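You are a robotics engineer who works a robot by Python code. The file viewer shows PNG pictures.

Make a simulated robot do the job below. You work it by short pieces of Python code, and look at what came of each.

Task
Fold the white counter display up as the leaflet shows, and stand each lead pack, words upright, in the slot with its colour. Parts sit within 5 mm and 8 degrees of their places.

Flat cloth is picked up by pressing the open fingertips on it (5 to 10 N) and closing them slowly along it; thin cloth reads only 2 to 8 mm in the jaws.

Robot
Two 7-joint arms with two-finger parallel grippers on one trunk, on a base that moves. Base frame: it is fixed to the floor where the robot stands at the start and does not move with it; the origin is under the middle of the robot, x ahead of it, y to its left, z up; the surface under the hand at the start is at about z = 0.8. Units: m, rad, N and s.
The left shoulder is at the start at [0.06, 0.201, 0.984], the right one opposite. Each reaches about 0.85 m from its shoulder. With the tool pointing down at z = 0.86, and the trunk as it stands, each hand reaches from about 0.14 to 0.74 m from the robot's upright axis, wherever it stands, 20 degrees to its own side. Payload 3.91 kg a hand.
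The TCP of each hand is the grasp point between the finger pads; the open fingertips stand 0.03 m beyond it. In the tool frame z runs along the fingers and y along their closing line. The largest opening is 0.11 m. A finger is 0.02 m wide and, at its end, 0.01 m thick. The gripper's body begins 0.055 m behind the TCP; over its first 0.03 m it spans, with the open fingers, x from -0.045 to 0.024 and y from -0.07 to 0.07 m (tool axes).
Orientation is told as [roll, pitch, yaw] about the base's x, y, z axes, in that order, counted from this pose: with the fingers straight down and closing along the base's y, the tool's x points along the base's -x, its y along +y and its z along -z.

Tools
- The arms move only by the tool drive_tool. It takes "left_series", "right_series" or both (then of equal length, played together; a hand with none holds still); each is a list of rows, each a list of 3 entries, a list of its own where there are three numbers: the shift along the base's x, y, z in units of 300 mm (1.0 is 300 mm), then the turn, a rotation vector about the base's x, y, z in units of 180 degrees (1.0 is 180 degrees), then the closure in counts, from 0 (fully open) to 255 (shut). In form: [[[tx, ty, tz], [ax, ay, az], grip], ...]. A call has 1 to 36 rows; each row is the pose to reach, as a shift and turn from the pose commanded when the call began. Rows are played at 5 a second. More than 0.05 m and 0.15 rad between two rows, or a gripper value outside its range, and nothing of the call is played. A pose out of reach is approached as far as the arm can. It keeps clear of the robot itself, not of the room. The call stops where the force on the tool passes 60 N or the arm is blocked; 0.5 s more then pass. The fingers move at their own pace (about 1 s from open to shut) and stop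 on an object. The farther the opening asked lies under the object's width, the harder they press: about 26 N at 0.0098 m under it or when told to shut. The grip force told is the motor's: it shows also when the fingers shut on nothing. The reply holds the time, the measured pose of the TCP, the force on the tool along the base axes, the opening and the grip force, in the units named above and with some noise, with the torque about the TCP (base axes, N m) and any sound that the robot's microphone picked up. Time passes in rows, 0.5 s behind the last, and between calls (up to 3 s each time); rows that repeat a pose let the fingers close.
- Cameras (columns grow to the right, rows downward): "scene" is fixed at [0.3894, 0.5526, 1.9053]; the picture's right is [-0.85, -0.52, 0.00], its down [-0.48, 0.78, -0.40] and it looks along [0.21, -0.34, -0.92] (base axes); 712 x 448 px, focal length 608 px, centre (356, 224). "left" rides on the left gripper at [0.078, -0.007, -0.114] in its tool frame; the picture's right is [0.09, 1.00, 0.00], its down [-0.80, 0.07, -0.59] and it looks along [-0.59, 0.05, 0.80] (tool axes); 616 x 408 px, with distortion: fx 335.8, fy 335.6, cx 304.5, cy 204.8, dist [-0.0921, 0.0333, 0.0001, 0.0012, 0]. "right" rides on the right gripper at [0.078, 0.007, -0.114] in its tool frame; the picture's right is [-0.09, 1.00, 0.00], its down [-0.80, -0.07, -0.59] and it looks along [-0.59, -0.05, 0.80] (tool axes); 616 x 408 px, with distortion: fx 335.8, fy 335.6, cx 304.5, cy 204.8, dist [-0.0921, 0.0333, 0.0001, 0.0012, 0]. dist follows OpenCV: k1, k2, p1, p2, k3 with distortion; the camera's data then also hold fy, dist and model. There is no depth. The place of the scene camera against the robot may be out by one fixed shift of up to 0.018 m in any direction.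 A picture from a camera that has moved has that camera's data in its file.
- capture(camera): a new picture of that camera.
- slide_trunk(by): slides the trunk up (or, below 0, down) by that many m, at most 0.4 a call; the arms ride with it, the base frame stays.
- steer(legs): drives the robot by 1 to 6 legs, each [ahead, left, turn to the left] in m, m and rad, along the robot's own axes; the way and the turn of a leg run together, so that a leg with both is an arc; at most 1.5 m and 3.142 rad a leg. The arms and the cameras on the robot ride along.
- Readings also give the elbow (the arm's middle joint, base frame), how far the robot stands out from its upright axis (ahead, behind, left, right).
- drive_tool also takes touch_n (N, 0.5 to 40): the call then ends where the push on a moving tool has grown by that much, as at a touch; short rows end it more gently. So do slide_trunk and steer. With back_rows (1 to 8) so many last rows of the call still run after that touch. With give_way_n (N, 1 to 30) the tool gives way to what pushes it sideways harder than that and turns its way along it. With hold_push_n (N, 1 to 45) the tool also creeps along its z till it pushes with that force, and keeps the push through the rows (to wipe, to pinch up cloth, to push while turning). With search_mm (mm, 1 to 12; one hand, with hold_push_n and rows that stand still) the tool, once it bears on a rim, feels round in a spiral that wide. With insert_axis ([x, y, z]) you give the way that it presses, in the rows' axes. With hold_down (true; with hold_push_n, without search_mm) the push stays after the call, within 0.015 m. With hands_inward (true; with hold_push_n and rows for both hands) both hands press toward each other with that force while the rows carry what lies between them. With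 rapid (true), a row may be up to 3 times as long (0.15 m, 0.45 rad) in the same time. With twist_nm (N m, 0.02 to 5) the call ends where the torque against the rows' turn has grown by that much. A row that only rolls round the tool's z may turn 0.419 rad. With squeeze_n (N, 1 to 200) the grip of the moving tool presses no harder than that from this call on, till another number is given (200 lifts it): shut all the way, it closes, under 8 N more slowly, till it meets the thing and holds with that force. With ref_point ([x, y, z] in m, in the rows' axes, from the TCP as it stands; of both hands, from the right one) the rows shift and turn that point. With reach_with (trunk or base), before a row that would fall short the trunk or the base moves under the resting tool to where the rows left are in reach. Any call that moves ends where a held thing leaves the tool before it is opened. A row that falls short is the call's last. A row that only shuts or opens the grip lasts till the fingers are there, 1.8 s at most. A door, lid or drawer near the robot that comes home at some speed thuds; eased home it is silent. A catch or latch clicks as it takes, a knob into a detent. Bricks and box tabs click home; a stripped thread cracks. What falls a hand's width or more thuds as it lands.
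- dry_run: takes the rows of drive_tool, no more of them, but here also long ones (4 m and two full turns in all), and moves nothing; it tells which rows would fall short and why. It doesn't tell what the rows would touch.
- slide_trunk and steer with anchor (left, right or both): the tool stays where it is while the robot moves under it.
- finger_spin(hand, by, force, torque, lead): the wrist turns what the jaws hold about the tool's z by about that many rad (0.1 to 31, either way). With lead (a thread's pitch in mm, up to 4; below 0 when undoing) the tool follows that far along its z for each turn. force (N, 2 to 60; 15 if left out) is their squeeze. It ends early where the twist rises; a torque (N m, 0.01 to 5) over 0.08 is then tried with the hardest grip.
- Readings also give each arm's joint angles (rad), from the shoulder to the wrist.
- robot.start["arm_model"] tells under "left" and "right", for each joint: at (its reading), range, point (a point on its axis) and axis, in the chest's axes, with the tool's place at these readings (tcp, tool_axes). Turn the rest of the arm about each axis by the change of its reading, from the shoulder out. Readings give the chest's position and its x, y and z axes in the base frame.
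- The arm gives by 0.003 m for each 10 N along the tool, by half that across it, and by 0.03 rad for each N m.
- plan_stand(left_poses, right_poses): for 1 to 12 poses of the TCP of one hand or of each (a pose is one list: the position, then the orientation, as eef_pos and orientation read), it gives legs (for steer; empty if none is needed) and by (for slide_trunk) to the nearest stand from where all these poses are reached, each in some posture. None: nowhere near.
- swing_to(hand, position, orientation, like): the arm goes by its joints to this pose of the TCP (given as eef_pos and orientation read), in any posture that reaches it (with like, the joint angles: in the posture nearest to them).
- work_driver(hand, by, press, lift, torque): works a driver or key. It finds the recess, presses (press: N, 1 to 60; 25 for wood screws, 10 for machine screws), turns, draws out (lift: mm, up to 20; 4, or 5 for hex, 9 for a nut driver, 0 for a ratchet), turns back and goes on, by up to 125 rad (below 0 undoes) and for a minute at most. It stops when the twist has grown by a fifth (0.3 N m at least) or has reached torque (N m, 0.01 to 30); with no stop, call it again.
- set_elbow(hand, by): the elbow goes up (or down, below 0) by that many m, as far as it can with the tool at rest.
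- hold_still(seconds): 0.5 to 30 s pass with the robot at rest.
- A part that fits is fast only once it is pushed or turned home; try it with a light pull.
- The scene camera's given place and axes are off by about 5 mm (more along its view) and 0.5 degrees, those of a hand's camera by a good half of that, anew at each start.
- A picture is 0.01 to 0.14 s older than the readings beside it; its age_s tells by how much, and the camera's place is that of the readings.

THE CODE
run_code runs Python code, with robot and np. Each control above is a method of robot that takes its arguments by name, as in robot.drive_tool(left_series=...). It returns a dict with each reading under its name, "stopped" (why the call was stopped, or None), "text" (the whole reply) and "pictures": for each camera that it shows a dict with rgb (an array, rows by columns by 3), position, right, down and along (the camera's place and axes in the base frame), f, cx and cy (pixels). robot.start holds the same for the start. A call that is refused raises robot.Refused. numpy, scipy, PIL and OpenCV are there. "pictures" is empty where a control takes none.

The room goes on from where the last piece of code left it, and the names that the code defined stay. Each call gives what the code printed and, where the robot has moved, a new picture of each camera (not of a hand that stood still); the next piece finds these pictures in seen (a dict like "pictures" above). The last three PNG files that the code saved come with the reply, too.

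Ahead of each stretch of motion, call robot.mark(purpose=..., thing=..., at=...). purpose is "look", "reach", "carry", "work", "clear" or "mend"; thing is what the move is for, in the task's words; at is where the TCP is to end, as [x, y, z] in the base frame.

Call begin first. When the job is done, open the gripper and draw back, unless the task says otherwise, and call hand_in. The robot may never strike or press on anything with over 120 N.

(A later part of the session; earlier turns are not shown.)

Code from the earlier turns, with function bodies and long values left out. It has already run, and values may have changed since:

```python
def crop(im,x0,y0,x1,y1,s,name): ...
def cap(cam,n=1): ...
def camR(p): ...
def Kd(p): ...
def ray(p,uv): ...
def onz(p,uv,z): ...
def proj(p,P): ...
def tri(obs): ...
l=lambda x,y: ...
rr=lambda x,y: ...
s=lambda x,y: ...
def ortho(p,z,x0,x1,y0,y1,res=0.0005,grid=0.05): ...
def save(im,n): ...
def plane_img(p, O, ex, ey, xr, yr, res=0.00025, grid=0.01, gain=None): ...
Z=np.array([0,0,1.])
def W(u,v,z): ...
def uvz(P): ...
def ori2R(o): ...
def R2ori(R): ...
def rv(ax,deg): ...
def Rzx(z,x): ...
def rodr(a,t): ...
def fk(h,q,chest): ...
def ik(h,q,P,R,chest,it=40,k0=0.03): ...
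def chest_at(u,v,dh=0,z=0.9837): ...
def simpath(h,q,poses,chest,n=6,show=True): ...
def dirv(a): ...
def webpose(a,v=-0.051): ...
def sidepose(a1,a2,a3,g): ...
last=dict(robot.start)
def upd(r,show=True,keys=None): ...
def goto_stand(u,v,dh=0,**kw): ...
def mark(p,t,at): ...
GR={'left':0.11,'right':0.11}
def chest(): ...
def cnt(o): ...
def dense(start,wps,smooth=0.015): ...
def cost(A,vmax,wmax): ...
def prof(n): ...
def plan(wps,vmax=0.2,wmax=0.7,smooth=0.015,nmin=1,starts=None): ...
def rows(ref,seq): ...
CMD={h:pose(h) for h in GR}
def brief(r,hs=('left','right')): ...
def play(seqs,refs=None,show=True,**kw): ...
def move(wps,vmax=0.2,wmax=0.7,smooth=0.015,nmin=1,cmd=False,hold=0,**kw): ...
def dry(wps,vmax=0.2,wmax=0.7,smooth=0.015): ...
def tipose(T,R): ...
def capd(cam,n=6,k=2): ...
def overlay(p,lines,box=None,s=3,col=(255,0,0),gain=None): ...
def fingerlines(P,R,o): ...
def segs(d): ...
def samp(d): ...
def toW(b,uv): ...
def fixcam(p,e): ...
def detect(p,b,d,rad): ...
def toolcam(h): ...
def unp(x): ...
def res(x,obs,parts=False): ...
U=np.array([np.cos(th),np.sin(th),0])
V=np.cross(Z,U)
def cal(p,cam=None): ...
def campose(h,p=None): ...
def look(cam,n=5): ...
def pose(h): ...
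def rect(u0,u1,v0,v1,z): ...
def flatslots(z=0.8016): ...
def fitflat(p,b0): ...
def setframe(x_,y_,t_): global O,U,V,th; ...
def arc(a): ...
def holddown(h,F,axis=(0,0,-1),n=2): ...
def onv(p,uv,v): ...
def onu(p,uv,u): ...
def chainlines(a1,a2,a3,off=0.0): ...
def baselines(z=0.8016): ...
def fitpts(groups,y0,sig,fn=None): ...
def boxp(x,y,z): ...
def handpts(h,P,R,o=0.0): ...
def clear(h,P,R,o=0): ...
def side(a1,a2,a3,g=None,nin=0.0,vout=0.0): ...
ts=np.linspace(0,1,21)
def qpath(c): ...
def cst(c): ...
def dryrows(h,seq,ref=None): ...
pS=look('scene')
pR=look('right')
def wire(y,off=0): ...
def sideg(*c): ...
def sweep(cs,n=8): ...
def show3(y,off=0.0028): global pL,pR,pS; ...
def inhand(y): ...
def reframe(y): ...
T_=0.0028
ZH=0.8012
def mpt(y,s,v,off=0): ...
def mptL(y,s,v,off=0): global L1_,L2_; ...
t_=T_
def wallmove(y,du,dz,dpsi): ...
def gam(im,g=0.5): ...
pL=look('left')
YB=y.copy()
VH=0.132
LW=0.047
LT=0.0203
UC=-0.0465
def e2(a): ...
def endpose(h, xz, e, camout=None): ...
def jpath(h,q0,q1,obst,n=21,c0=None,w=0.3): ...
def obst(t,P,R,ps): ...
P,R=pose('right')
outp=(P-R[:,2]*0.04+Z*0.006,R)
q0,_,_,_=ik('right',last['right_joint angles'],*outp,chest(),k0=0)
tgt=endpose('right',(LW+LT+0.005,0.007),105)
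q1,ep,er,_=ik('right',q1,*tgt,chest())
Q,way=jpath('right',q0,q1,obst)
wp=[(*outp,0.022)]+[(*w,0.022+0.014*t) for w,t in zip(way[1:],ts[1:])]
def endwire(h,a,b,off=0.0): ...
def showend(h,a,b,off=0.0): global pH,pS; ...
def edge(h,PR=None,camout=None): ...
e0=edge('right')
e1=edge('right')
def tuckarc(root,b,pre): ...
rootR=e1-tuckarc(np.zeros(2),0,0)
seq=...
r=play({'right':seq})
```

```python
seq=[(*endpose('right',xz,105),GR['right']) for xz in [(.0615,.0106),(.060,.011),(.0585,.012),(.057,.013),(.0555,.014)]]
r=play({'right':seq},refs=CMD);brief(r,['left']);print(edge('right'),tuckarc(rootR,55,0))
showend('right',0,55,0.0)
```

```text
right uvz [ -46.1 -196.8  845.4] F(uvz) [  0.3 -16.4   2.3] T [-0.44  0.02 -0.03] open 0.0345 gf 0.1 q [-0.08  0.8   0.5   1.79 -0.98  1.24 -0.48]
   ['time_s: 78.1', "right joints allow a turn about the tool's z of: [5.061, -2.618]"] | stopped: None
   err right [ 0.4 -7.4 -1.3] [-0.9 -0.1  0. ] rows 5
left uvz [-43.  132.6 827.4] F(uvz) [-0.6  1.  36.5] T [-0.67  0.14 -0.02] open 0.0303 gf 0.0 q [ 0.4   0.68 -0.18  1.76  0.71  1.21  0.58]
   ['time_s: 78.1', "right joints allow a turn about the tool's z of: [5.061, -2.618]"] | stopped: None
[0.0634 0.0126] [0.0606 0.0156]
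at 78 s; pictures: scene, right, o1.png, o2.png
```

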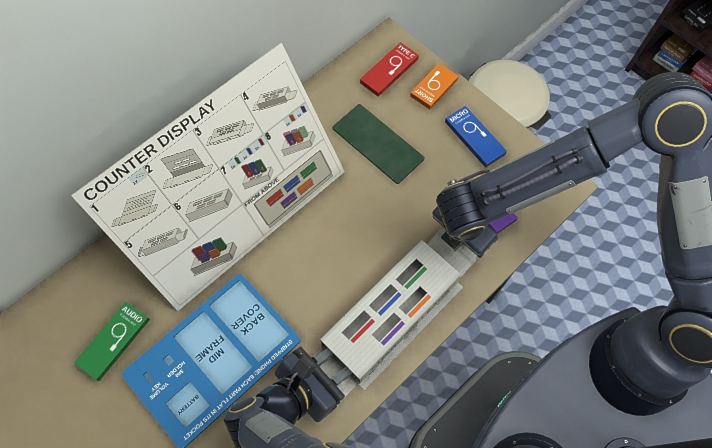

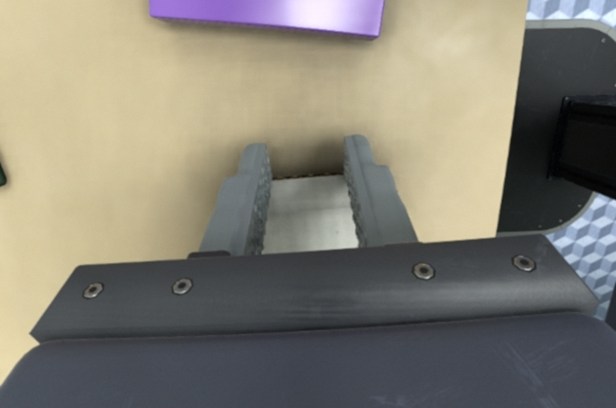

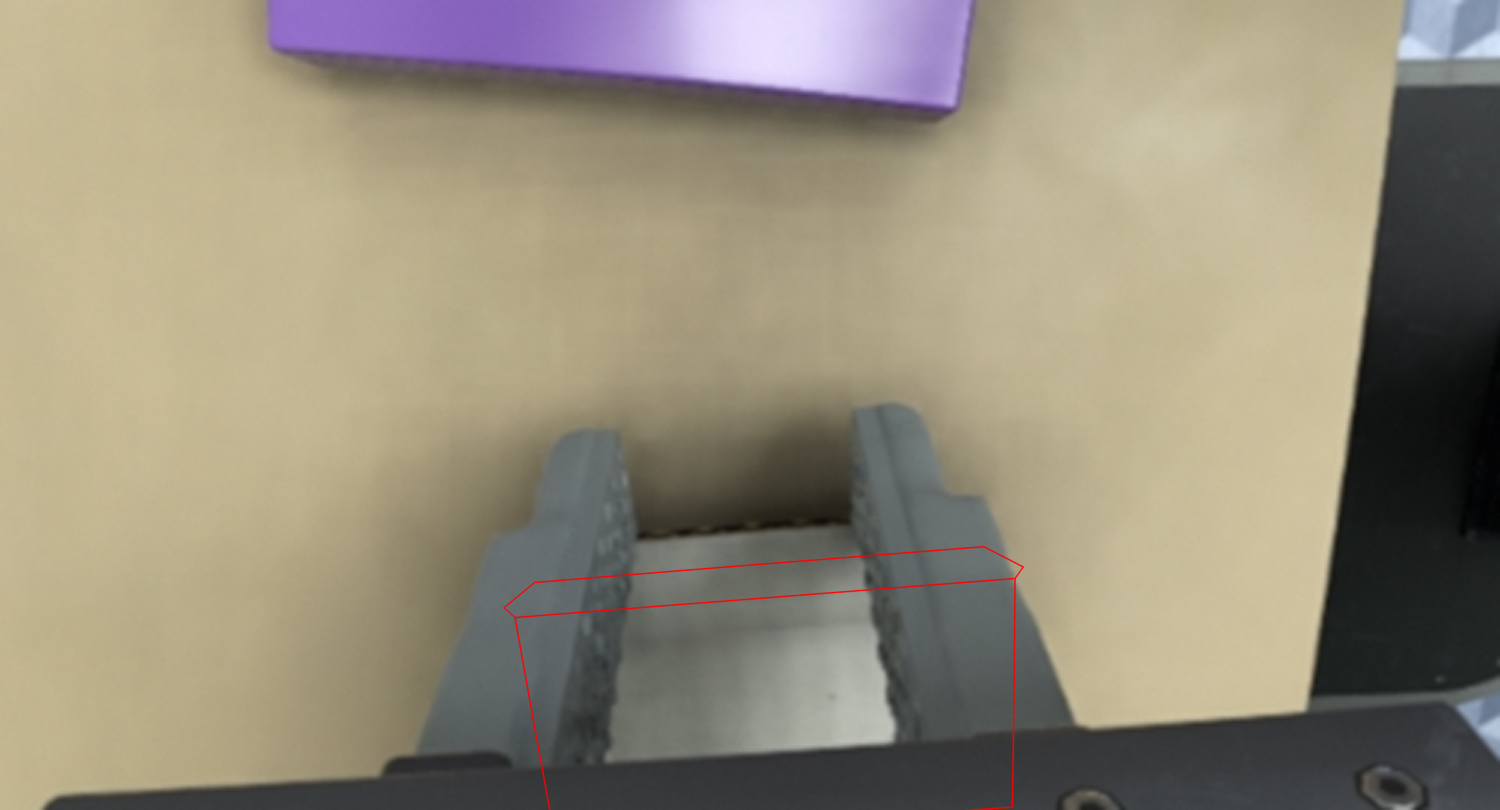

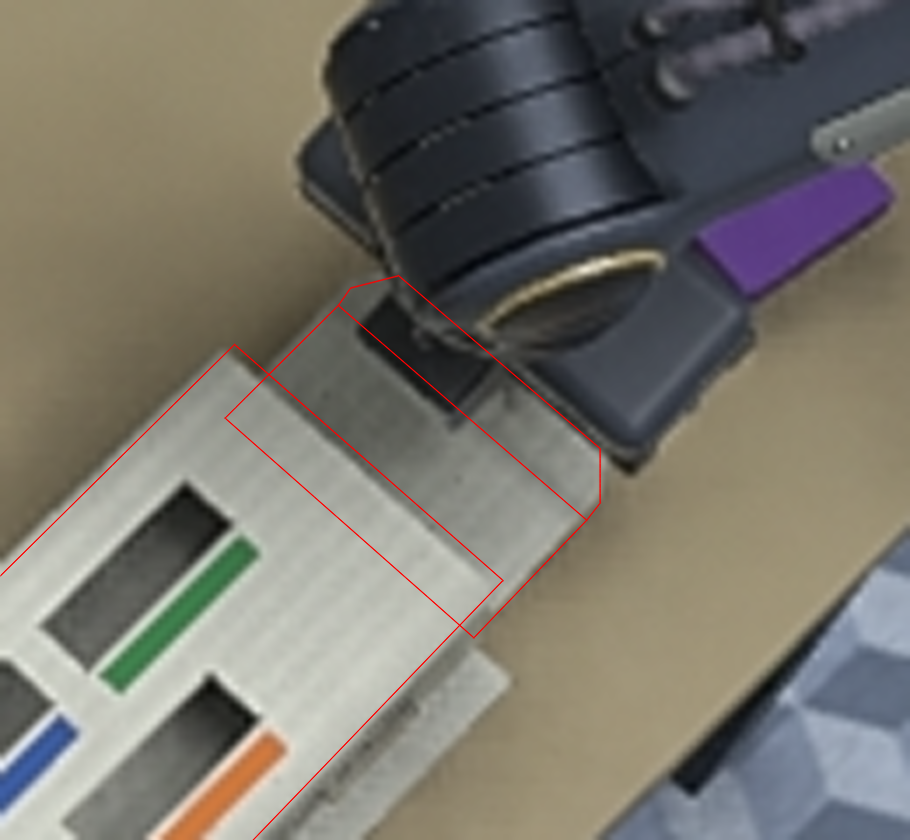

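```python
for uv in ((750,532),(750,632)):
    d_=ray(pH,np.array(uv)/3+[60,0]);o=uvz(pH['position']);o2=np.array([-o[1]-VH+0.0014,o[2]-ZH]);d2=np.array([-d_@V,d_[2]]);d2/=np.linalg.norm(d2)
    tt=np.linspace(.1,.19,2000);X=o2+tt[:,None]*d2;k=np.argmin(abs(np.linalg.norm(X,axis=1)-(0.0662 if uv[1]<600 else LW)));print(X[k],np.degrees(np.arctan2(X[k][1],X[k][0])))
seq=[(*endpose('right',np.array([-.0014,0])+r_*e2(an),e),GR['right']) for r_,an,e in [(.0586,17,109),(.058,21,113),(.057,25,116),(.0555,28,118),(.054,30,118),(.0525,31,118)]]
r=play({'right':seq},refs=CMD);brief(r,['left']);print(edge('right'))
showend('right',15,60,0.0)
```

```text
[0.0647 0.0139] 12.094036486291571
[0.046  0.0098] 12.08681889259252
right uvz [ -46.4 -178.2  860.9] F(uvz) [  0.1 -18.2   6.2] T [-0.58  0.03  0.01] open 0.0345 gf 0.1 q [-0.26  0.89  0.44  1.68 -1.    1.46 -0.41]
   ['time_s: 79.6', "right joints allow a turn about the tool's z of: [4.712, -2.793]"] | stopped: None
   err right [ 0.1 -7.9  1.5] [-1.   0.1 -0.1] rows 6
left uvz [-43.3 132.8 827.4] F(uvz) [ 0.9  1.8 35.7] T [-0.69  0.13 -0.02] open 0.0303 gf 0.1 q [ 0.4   0.68 -0.18  1.76  0.71  1.21  0.58]
   ['time_s: 79.6', "right joints allow a turn about the tool's z of: [4.712, -2.793]"] | stopped: None
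[0.0521 0.0286]
at 80 s; pictures: scene, right, o1.png, o2.png
```

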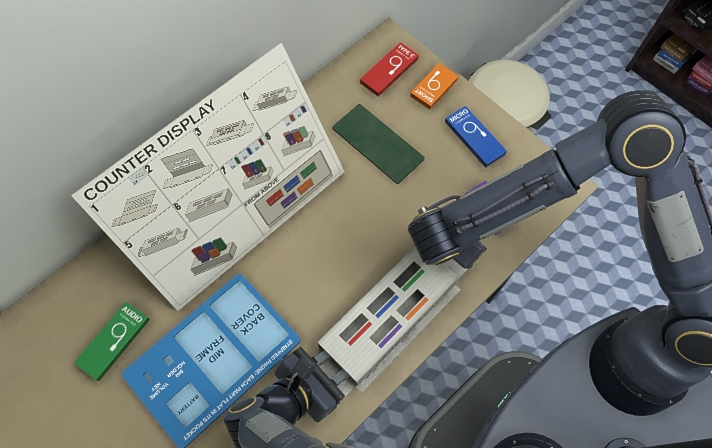

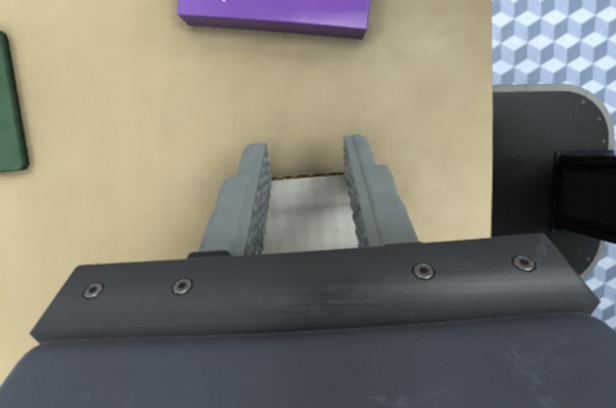

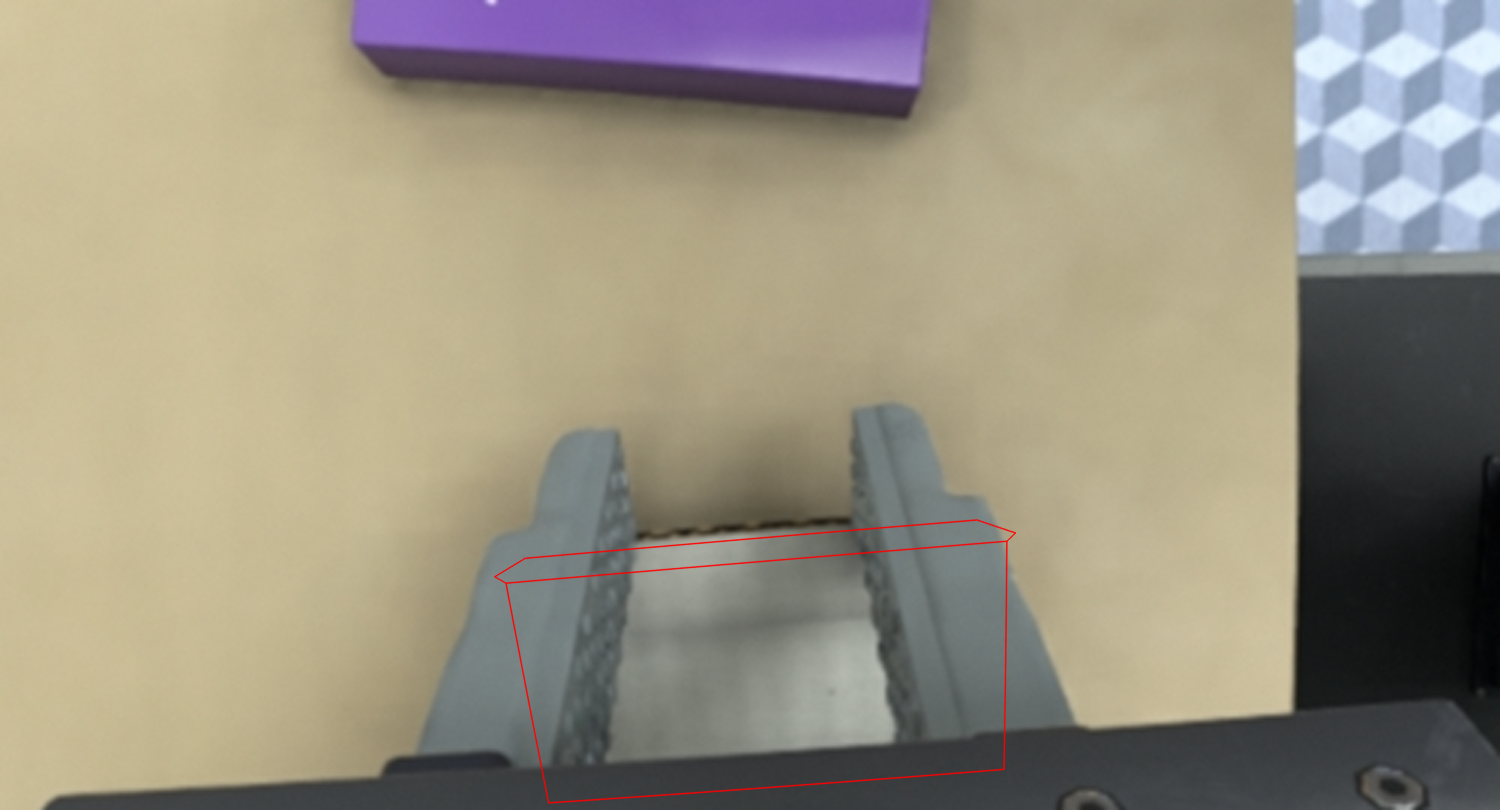

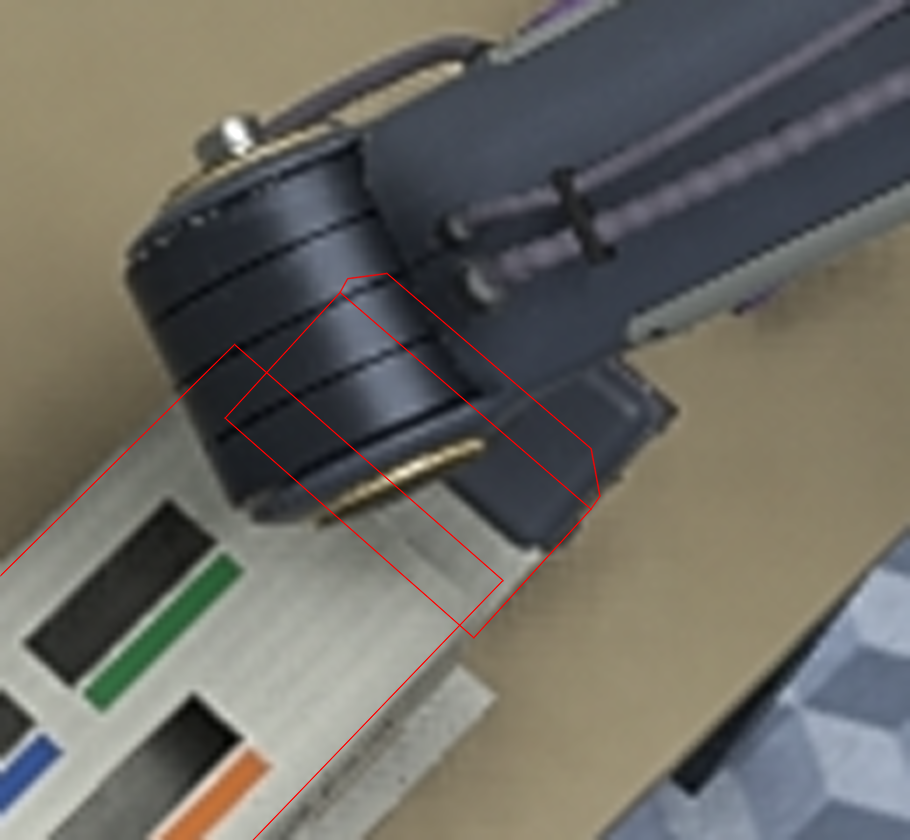

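```python
def fpose(h,xz,e,o=0.0,ref='outer'):
    # jaws close in the flap's folding plane, camera toward the robot; xz: tip of the outer pad (or the jaws' middle)
    g=1 if h=='left' else -1;out=g*V;d3=lambda a:out*e2(a)[0]+Z*e2(a)[1]
    E=W(UC,g*VH,ZH)+out*xz[0]+Z*xz[1];R=Rzx(-d3(e),-U)
    return E+d3(e)*0.03-(d3(e-90)*o/2 if ref=='outer' else 0),R,o
tg=fpose('right',(0.069,0.022),70,0.034)
mark('mend','white counter display',tg[0])
r=move({'right':[(*endpose('right',(.058,.030),116),None),(*endpose('right',(.070,.038),112),None),fpose('right',(0.078,0.04),75,0.034),tg]},vmax=0.06,wmax=0.65,smooth=0.004,cmd=True);brief(r,['left'])
show3(YB,T_)
```

```text
right uvz [ -46.6 -194.3  857. ] F(uvz) [-0.2 -0.5  0.1] T [0.   0.   0.02] open 0.0345 gf 0.1 q [ 0.18  0.6   0.44  1.89 -0.36  0.74  0.42]
   ['time_s: 83.8', "right joints allow a turn about the tool's z of: [3.84, -4.014]"] | stopped: None
   err right [-0.1  1.  -0.3] [ 0.  -0.3 -0.1] rows 19
left uvz [-43.1 133.  827.3] F(uvz) [ 0.5  1.3 36.6] T [-0.72  0.16  0.02] open 0.0303 gf 0.6 q [ 0.4   0.68 -0.18  1.76  0.71  1.21  0.58]
   ['time_s: 83.8', "right joints allow a turn about the tool's z of: [3.84, -4.014]"] | stopped: None
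at 84 s; pictures: scene, right, o1.png, o2.png
```

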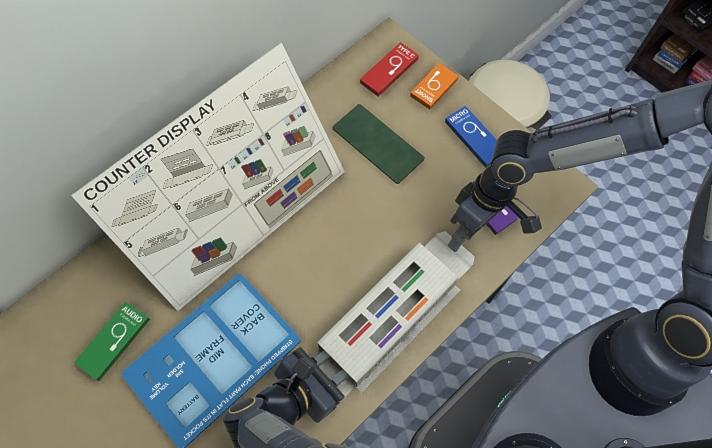

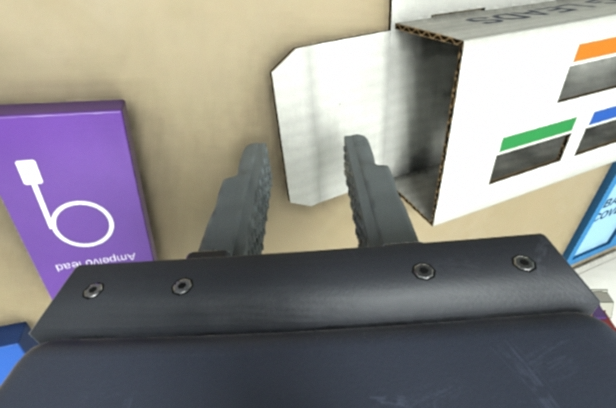

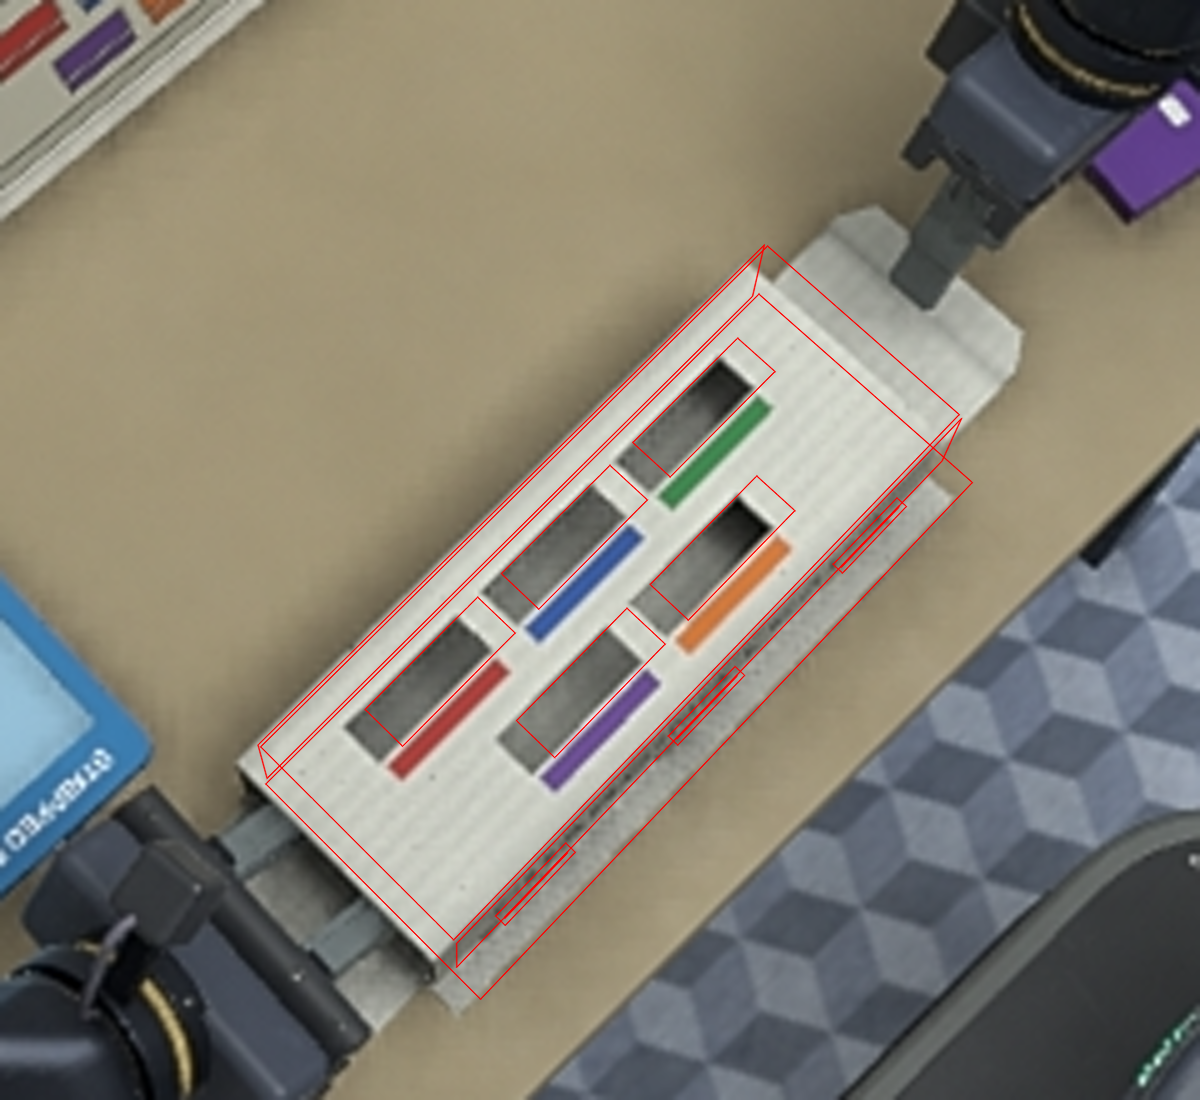

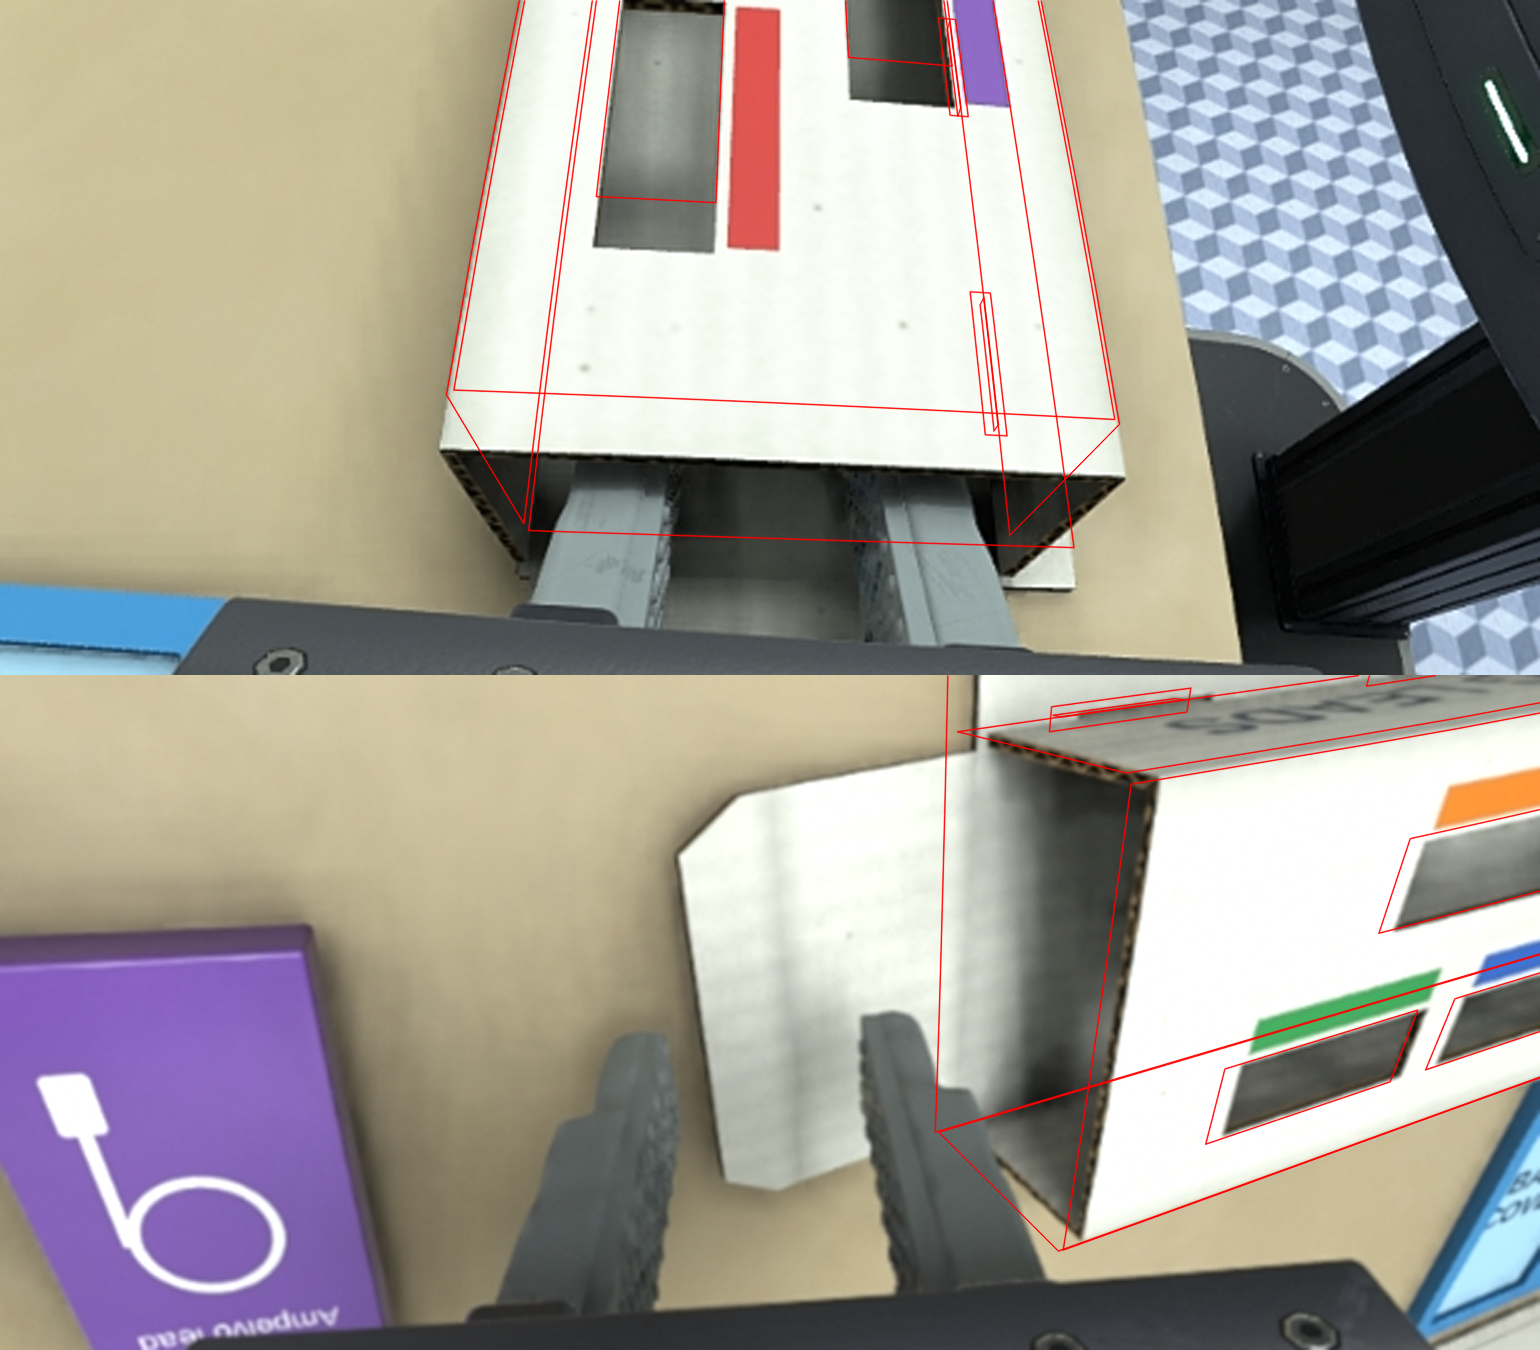

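```python
def bpt(y,kind,*a):
    # y: du,dv,dtheta,wall angle,tuck angle
    yb=np.r_[y[:3],YB[3:8]]
    if kind=='E':
        g,s,u,off=a;xz=s*e2(y[3])+off*e2(y[3]-90) if s<=LW else LW*e2(y[3])+(s-LW)*e2(y[3]+y[4])+off*e2(y[3]+y[4]-90)
        c,sn=e2(y[2]);v=g*(VH+xz[0]);return W(y[0]+c*u-sn*v,y[1]+sn*u+c*v,ZH+xz[1])
    return mptL(yb,kind,*a)
hi=-T_/2
y=fitpts([(pS,(270,190),5,[(456,1017,-.1077,.1324),(952,499,-.1077,-.1324),(344,724,.0677,.096,t_),(381,762,.086,.096,t_),(720,357,.0677,-.096,t_),(755,389,.086,-.096,t_),(496,737,.1078,.062,t_),(774,528,.1261,-.062,t_),(876,205,'E',-1,LW+LT,-.0105,hi),(1024,331,'E',-1,LW+LT,-.0826,hi)]),
(pL,(0,0),2.5,[(592,247,.0677,.096,t_),(715,253,.086,.096,t_),(1075,588,-.1077,.1324),(1125,477,'H3',.1305),(439,450,'H2',.1305),(849,100,.1078,.062,t_),(956,107,.1261,.062,t_)]),
(pR,(0,-270),2.5,[(1159,778,'H3',-.1305),(1083,1240,'H2',-.1305),(1244,1064,.086,-.096,t_),(1223,1136,.0677,-.096,t_),(1429,1008,.086,-.04,t_),(1394,930,.1078,-.062,t_),(976,751,-.0916,-.1324),(678,856,'E',-1,LW+LT,-.0826,hi),(724,1181,'E',-1,LW+LT,-.0105,hi),(739,795,'E',-1,LW+.008,-.0916,hi),(778,1190,'E',-1,LW+.008,-.0015,hi)])],[0,0.009,0,8,2],[.01,.01,3,20,5],bpt)
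print(y);reframe(y)
```

```text
scene [[0.4, -0.2], [0.3, -0.1], [-0.1, 0.4], [-0.0, 0.3], [-0.2, -0.5], [0.2, -0.2], [-0.2, 0.2], [0.2, -0.0], [0.5, 0.1], [-0.6, -0.5]]
left [[0.5, -0.2], [-0.2, -0.2], [0.0, 0.6], [0.7, 0.1], [-1.1, -0.5], [0.2, -0.2], [-0.6, 0.4]]
right [[1.4, -0.8], [0.3, 1.6], [-0.2, -0.7], [0.2, -0.1], [0.1, -0.7], [-0.3, 0.3], [-0.3, -0.7], [0.9, 1.2], [0.3, -0.9], [-1.0, 0.0], [-1.0, 1.0]]
[ 0.0011  0.0085 -0.1637  7.5559 -2.1563]
at 84 s; pictures: none, as the robot has not moved
```

```python
def padlift(h,a,e,dl,pre,o): return fpose(h,(LW+LT-pre)*e2(a)+0.0014*e2(a-90)-dl*e2(e),e,o)
wp=[padlift('right',7,70,.008-.012,-.007,.03),padlift('right',7,70,.0045,-.004,.03),padlift('right',7.5,70,.004,.0015,.03),padlift('right',14,63,.0045,.002,.026),padlift('right',24,51,.006,.001,.02),padlift('right',34,45,.010,0,.014),padlift('right',41,42,.0115,0,.012)]
print([clear('right',*w)['fing'] for w in wp])
mark('work','white counter display',wp[-1][0])
r=move({'right':wp[:2]},vmax=0.04,wmax=0.3,smooth=0.001)
r=move({'right':wp[2:]},vmax=0.03,wmax=0.25,smooth=0.0005)
showend('right',41,0,0.0)
```

```text
[9, 1, 1, 7, 16, 24, 29]
right uvz [ -47.  -198.7  838.4] F(uvz) [0.4 0.7 0.1] T [-0.01  0.03  0.  ] open 0.0312 gf 0.0 q [ 0.17  0.64  0.42  1.91 -0.39  0.69  0.44]
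   ['time_s: 85.1', "right joints allow a turn about the tool's z of: [3.84, -4.014]"] | stopped: None
   err right [-0.5 -1.1  0.8] [ 0.1 -0.3  0.1] rows 5
right uvz [ -46.2 -193.9  861.7] F(uvz) [-0.  -2.   0.1] T [-0.07  0.03  0.02] open 0.0117 gf 1.0 q [ 0.65  0.77  0.78  1.9  -0.05  0.69 -0.02]
   ['time_s: 88.2', "right joints allow a turn about the tool's z of: [3.84, -3.84]"] | stopped: None
   err right [ 0.3 -0.4  0.5] [-0.1  0.2  0.1] rows 13
at 88 s; pictures: scene, right, o1.png, o2.png
```

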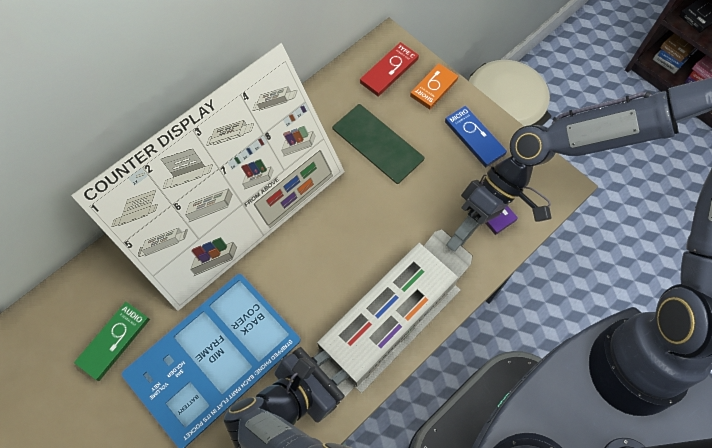

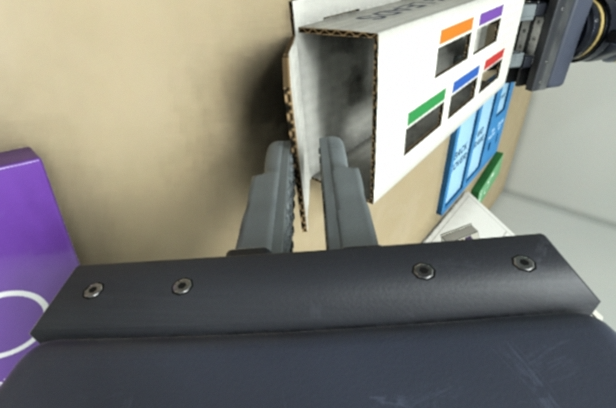

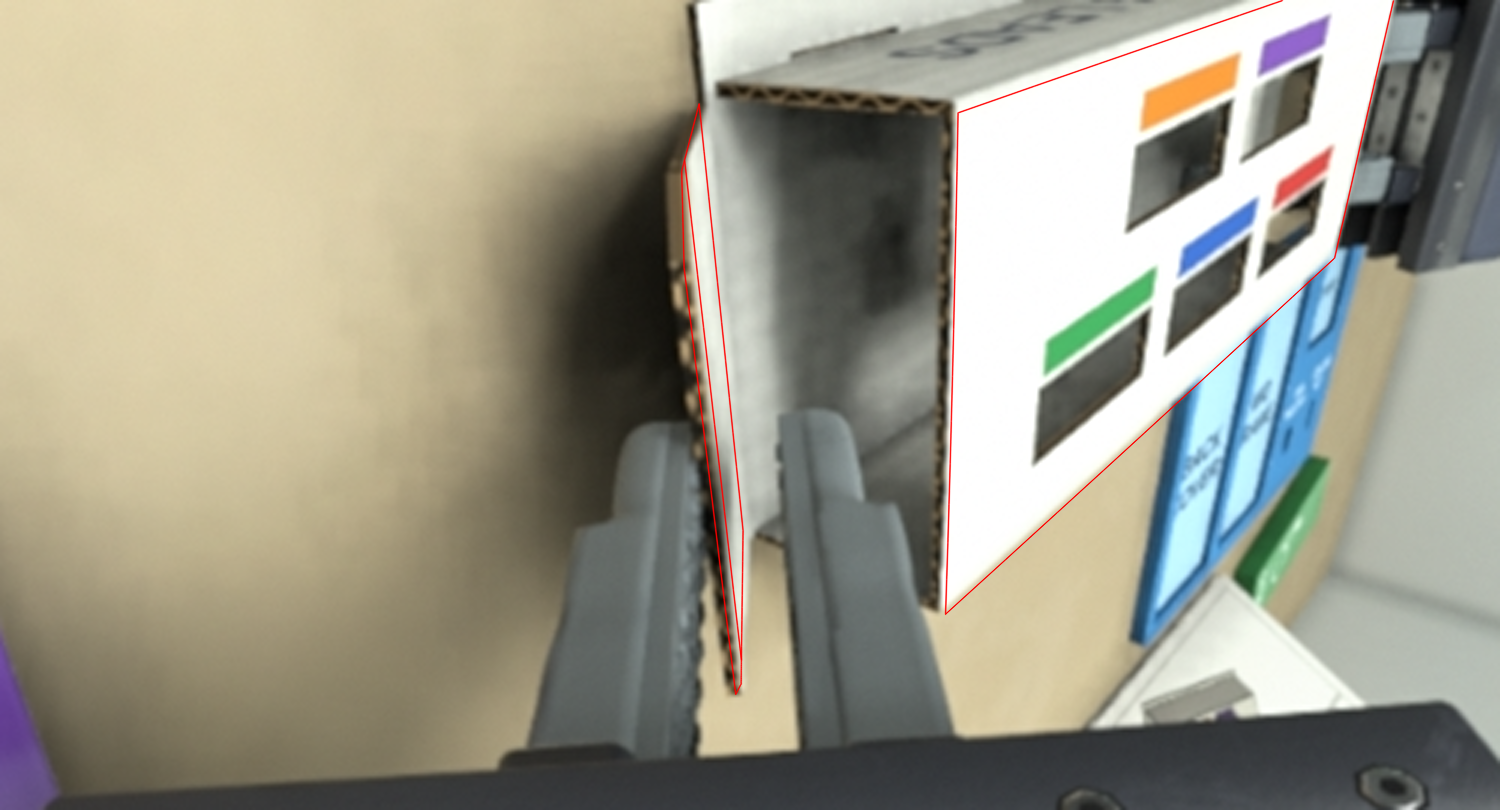

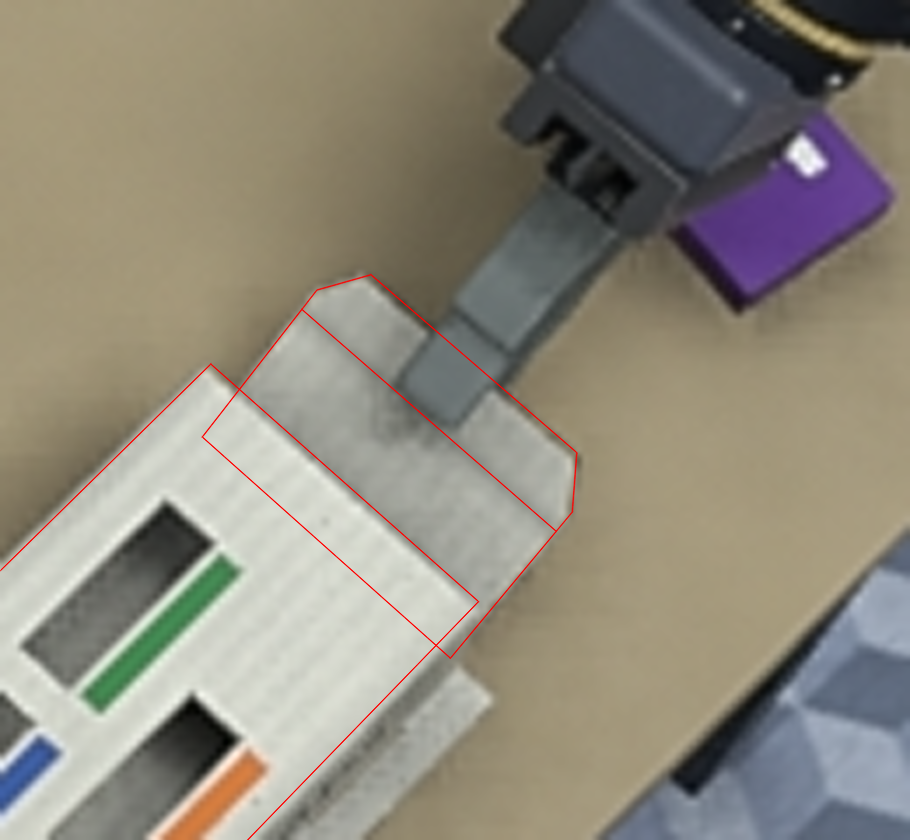

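```python
def fork(h,a,b,ins=0.012): return fpose(h,LW*e2(a)+(LT-ins)*e2(a+b),a+b,0.0,'mid')
def forksweep(h,cs,n=8): return [fork(h,*(np.array(a)+(np.array(b)-a)*t)) for a,b in zip(cs[:-1],cs[1:]) for t in np.linspace(0,1,n+1)[1:]]
r=play({'right':[fork('right',41,1)]*3})
if 0.001<last['right_opening']<0.005:
    r=move({'right':forksweep('right',[(41,1),(22,45),(8,80)])},vmax=0.04,wmax=0.35,smooth=0.001,cmd=True)
showend('right',8,80,0.0)
```

```text
right uvz [ -45.5 -197.1  857.7] F(uvz) [ 0.5 -3.7  1.6] T [-0.04 -0.02  0.  ] open 0.0019 gf 25.8 q [ 0.65  0.78  0.78  1.9  -0.05  0.69 -0.02]
   ['time_s: 88.9', "right joints allow a turn about the tool's z of: [3.84, -3.84]"] | stopped: None
   err right [ 1.  -1.2  0. ] [-0.1  0.2  0.1] rows 3
right uvz [ -46.1 -179.4  846.7] F(uvz) [ 1.  -2.6  3.6] T [0.02 0.   0.03] open 0.0019 gf 26.2 q [-0.2   0.67  0.22  1.83 -0.58  0.86  0.76]
   ['time_s: 92.0', "right joints allow a turn about the tool's z of: [3.665, -4.189]"] | stopped: None
   err right [0.4 0.4 0.7] [ 0.  -0.1 -0.1] rows 14
at 92 s; pictures: scene, right, o1.png, o2.png
```

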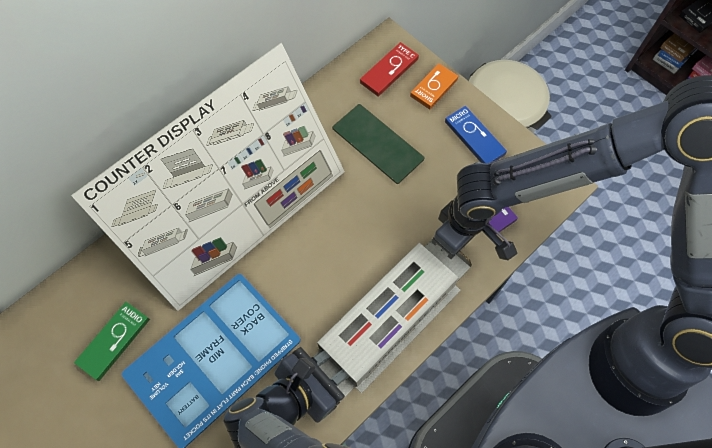

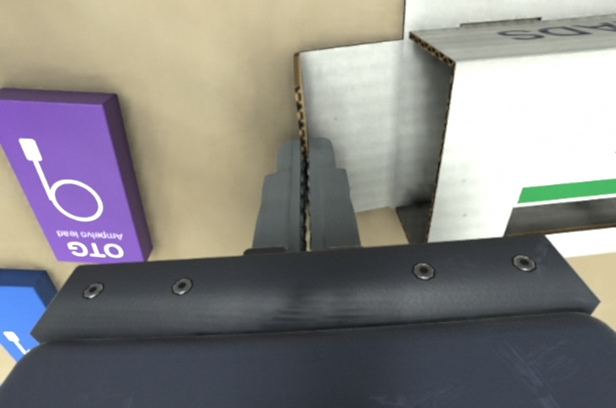

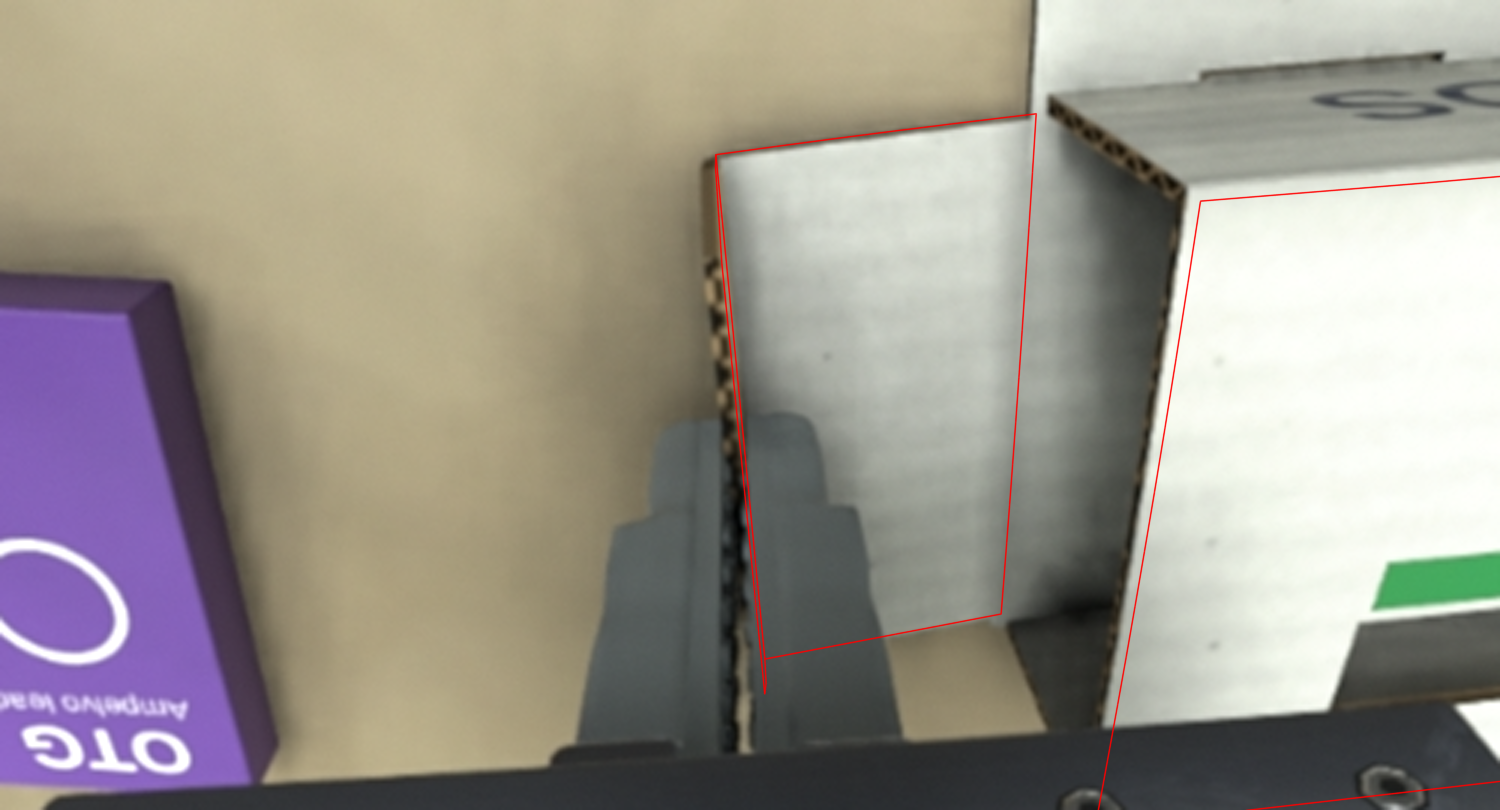

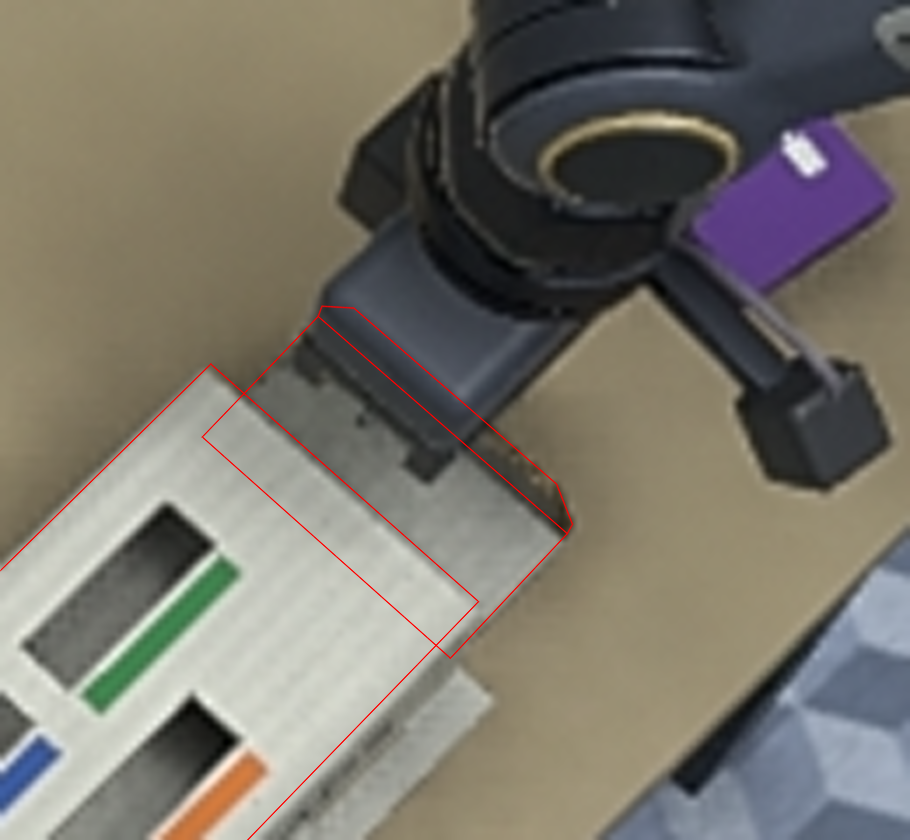

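```python
r=move({'right':forksweep('right',[(8,80),(2,114)])},vmax=0.04,wmax=0.35,smooth=0.001,cmd=True)
pA=look('right')
mark('clear','white counter display',fpose('right',(.052,.04),90,.034,'mid')[0])
GR['right']=0.012
r=move({'right':[fpose('right',(.050,.013),105,.026,'mid'),fpose('right',(.055,.018),92,.034,'mid'),fpose('right',(.052,.04),90,.034,'mid')]},vmax=0.04,wmax=0.35,smooth=0.002,cmd=True)
showend('right',10,45,0.0);save(overlay(pA,endwire('right',2,114),(60,0,560,270),3),'o3.png')
```

```text
right uvz [ -47.4 -162.   837.2] F(uvz) [-0.6 -0.4  2.5] T [-0.03  0.02 -0.01] open 0.0019 gf 26.2 q [-0.53  0.89  0.07  1.66 -0.77  1.22  1.05]
   ['time_s: 94.1', "right joints allow a turn about the tool's z of: [3.142, -4.363]"] | stopped: None
   err right [-0.9  0.2 -0. ] [ 0.  -0.1  0. ] rows 9
right uvz [ -47.6 -183.7  869.7] F(uvz) [ 0.2  0.1 -0.1] T [ 0.01  0.02 -0.02] open 0.0336 gf 0.1 q [-0.22  0.63  0.22  1.81 -0.56  0.95  0.76]
   ['time_s: 96.7', "right joints allow a turn about the tool's z of: [3.665, -4.189]"] | stopped: None
   err right [-1.1  0.3 -1.5] [-0.1  0.3  0.2] rows 11
at 97 s; pictures: scene, right, o1.png, o2.png, o3.png
```

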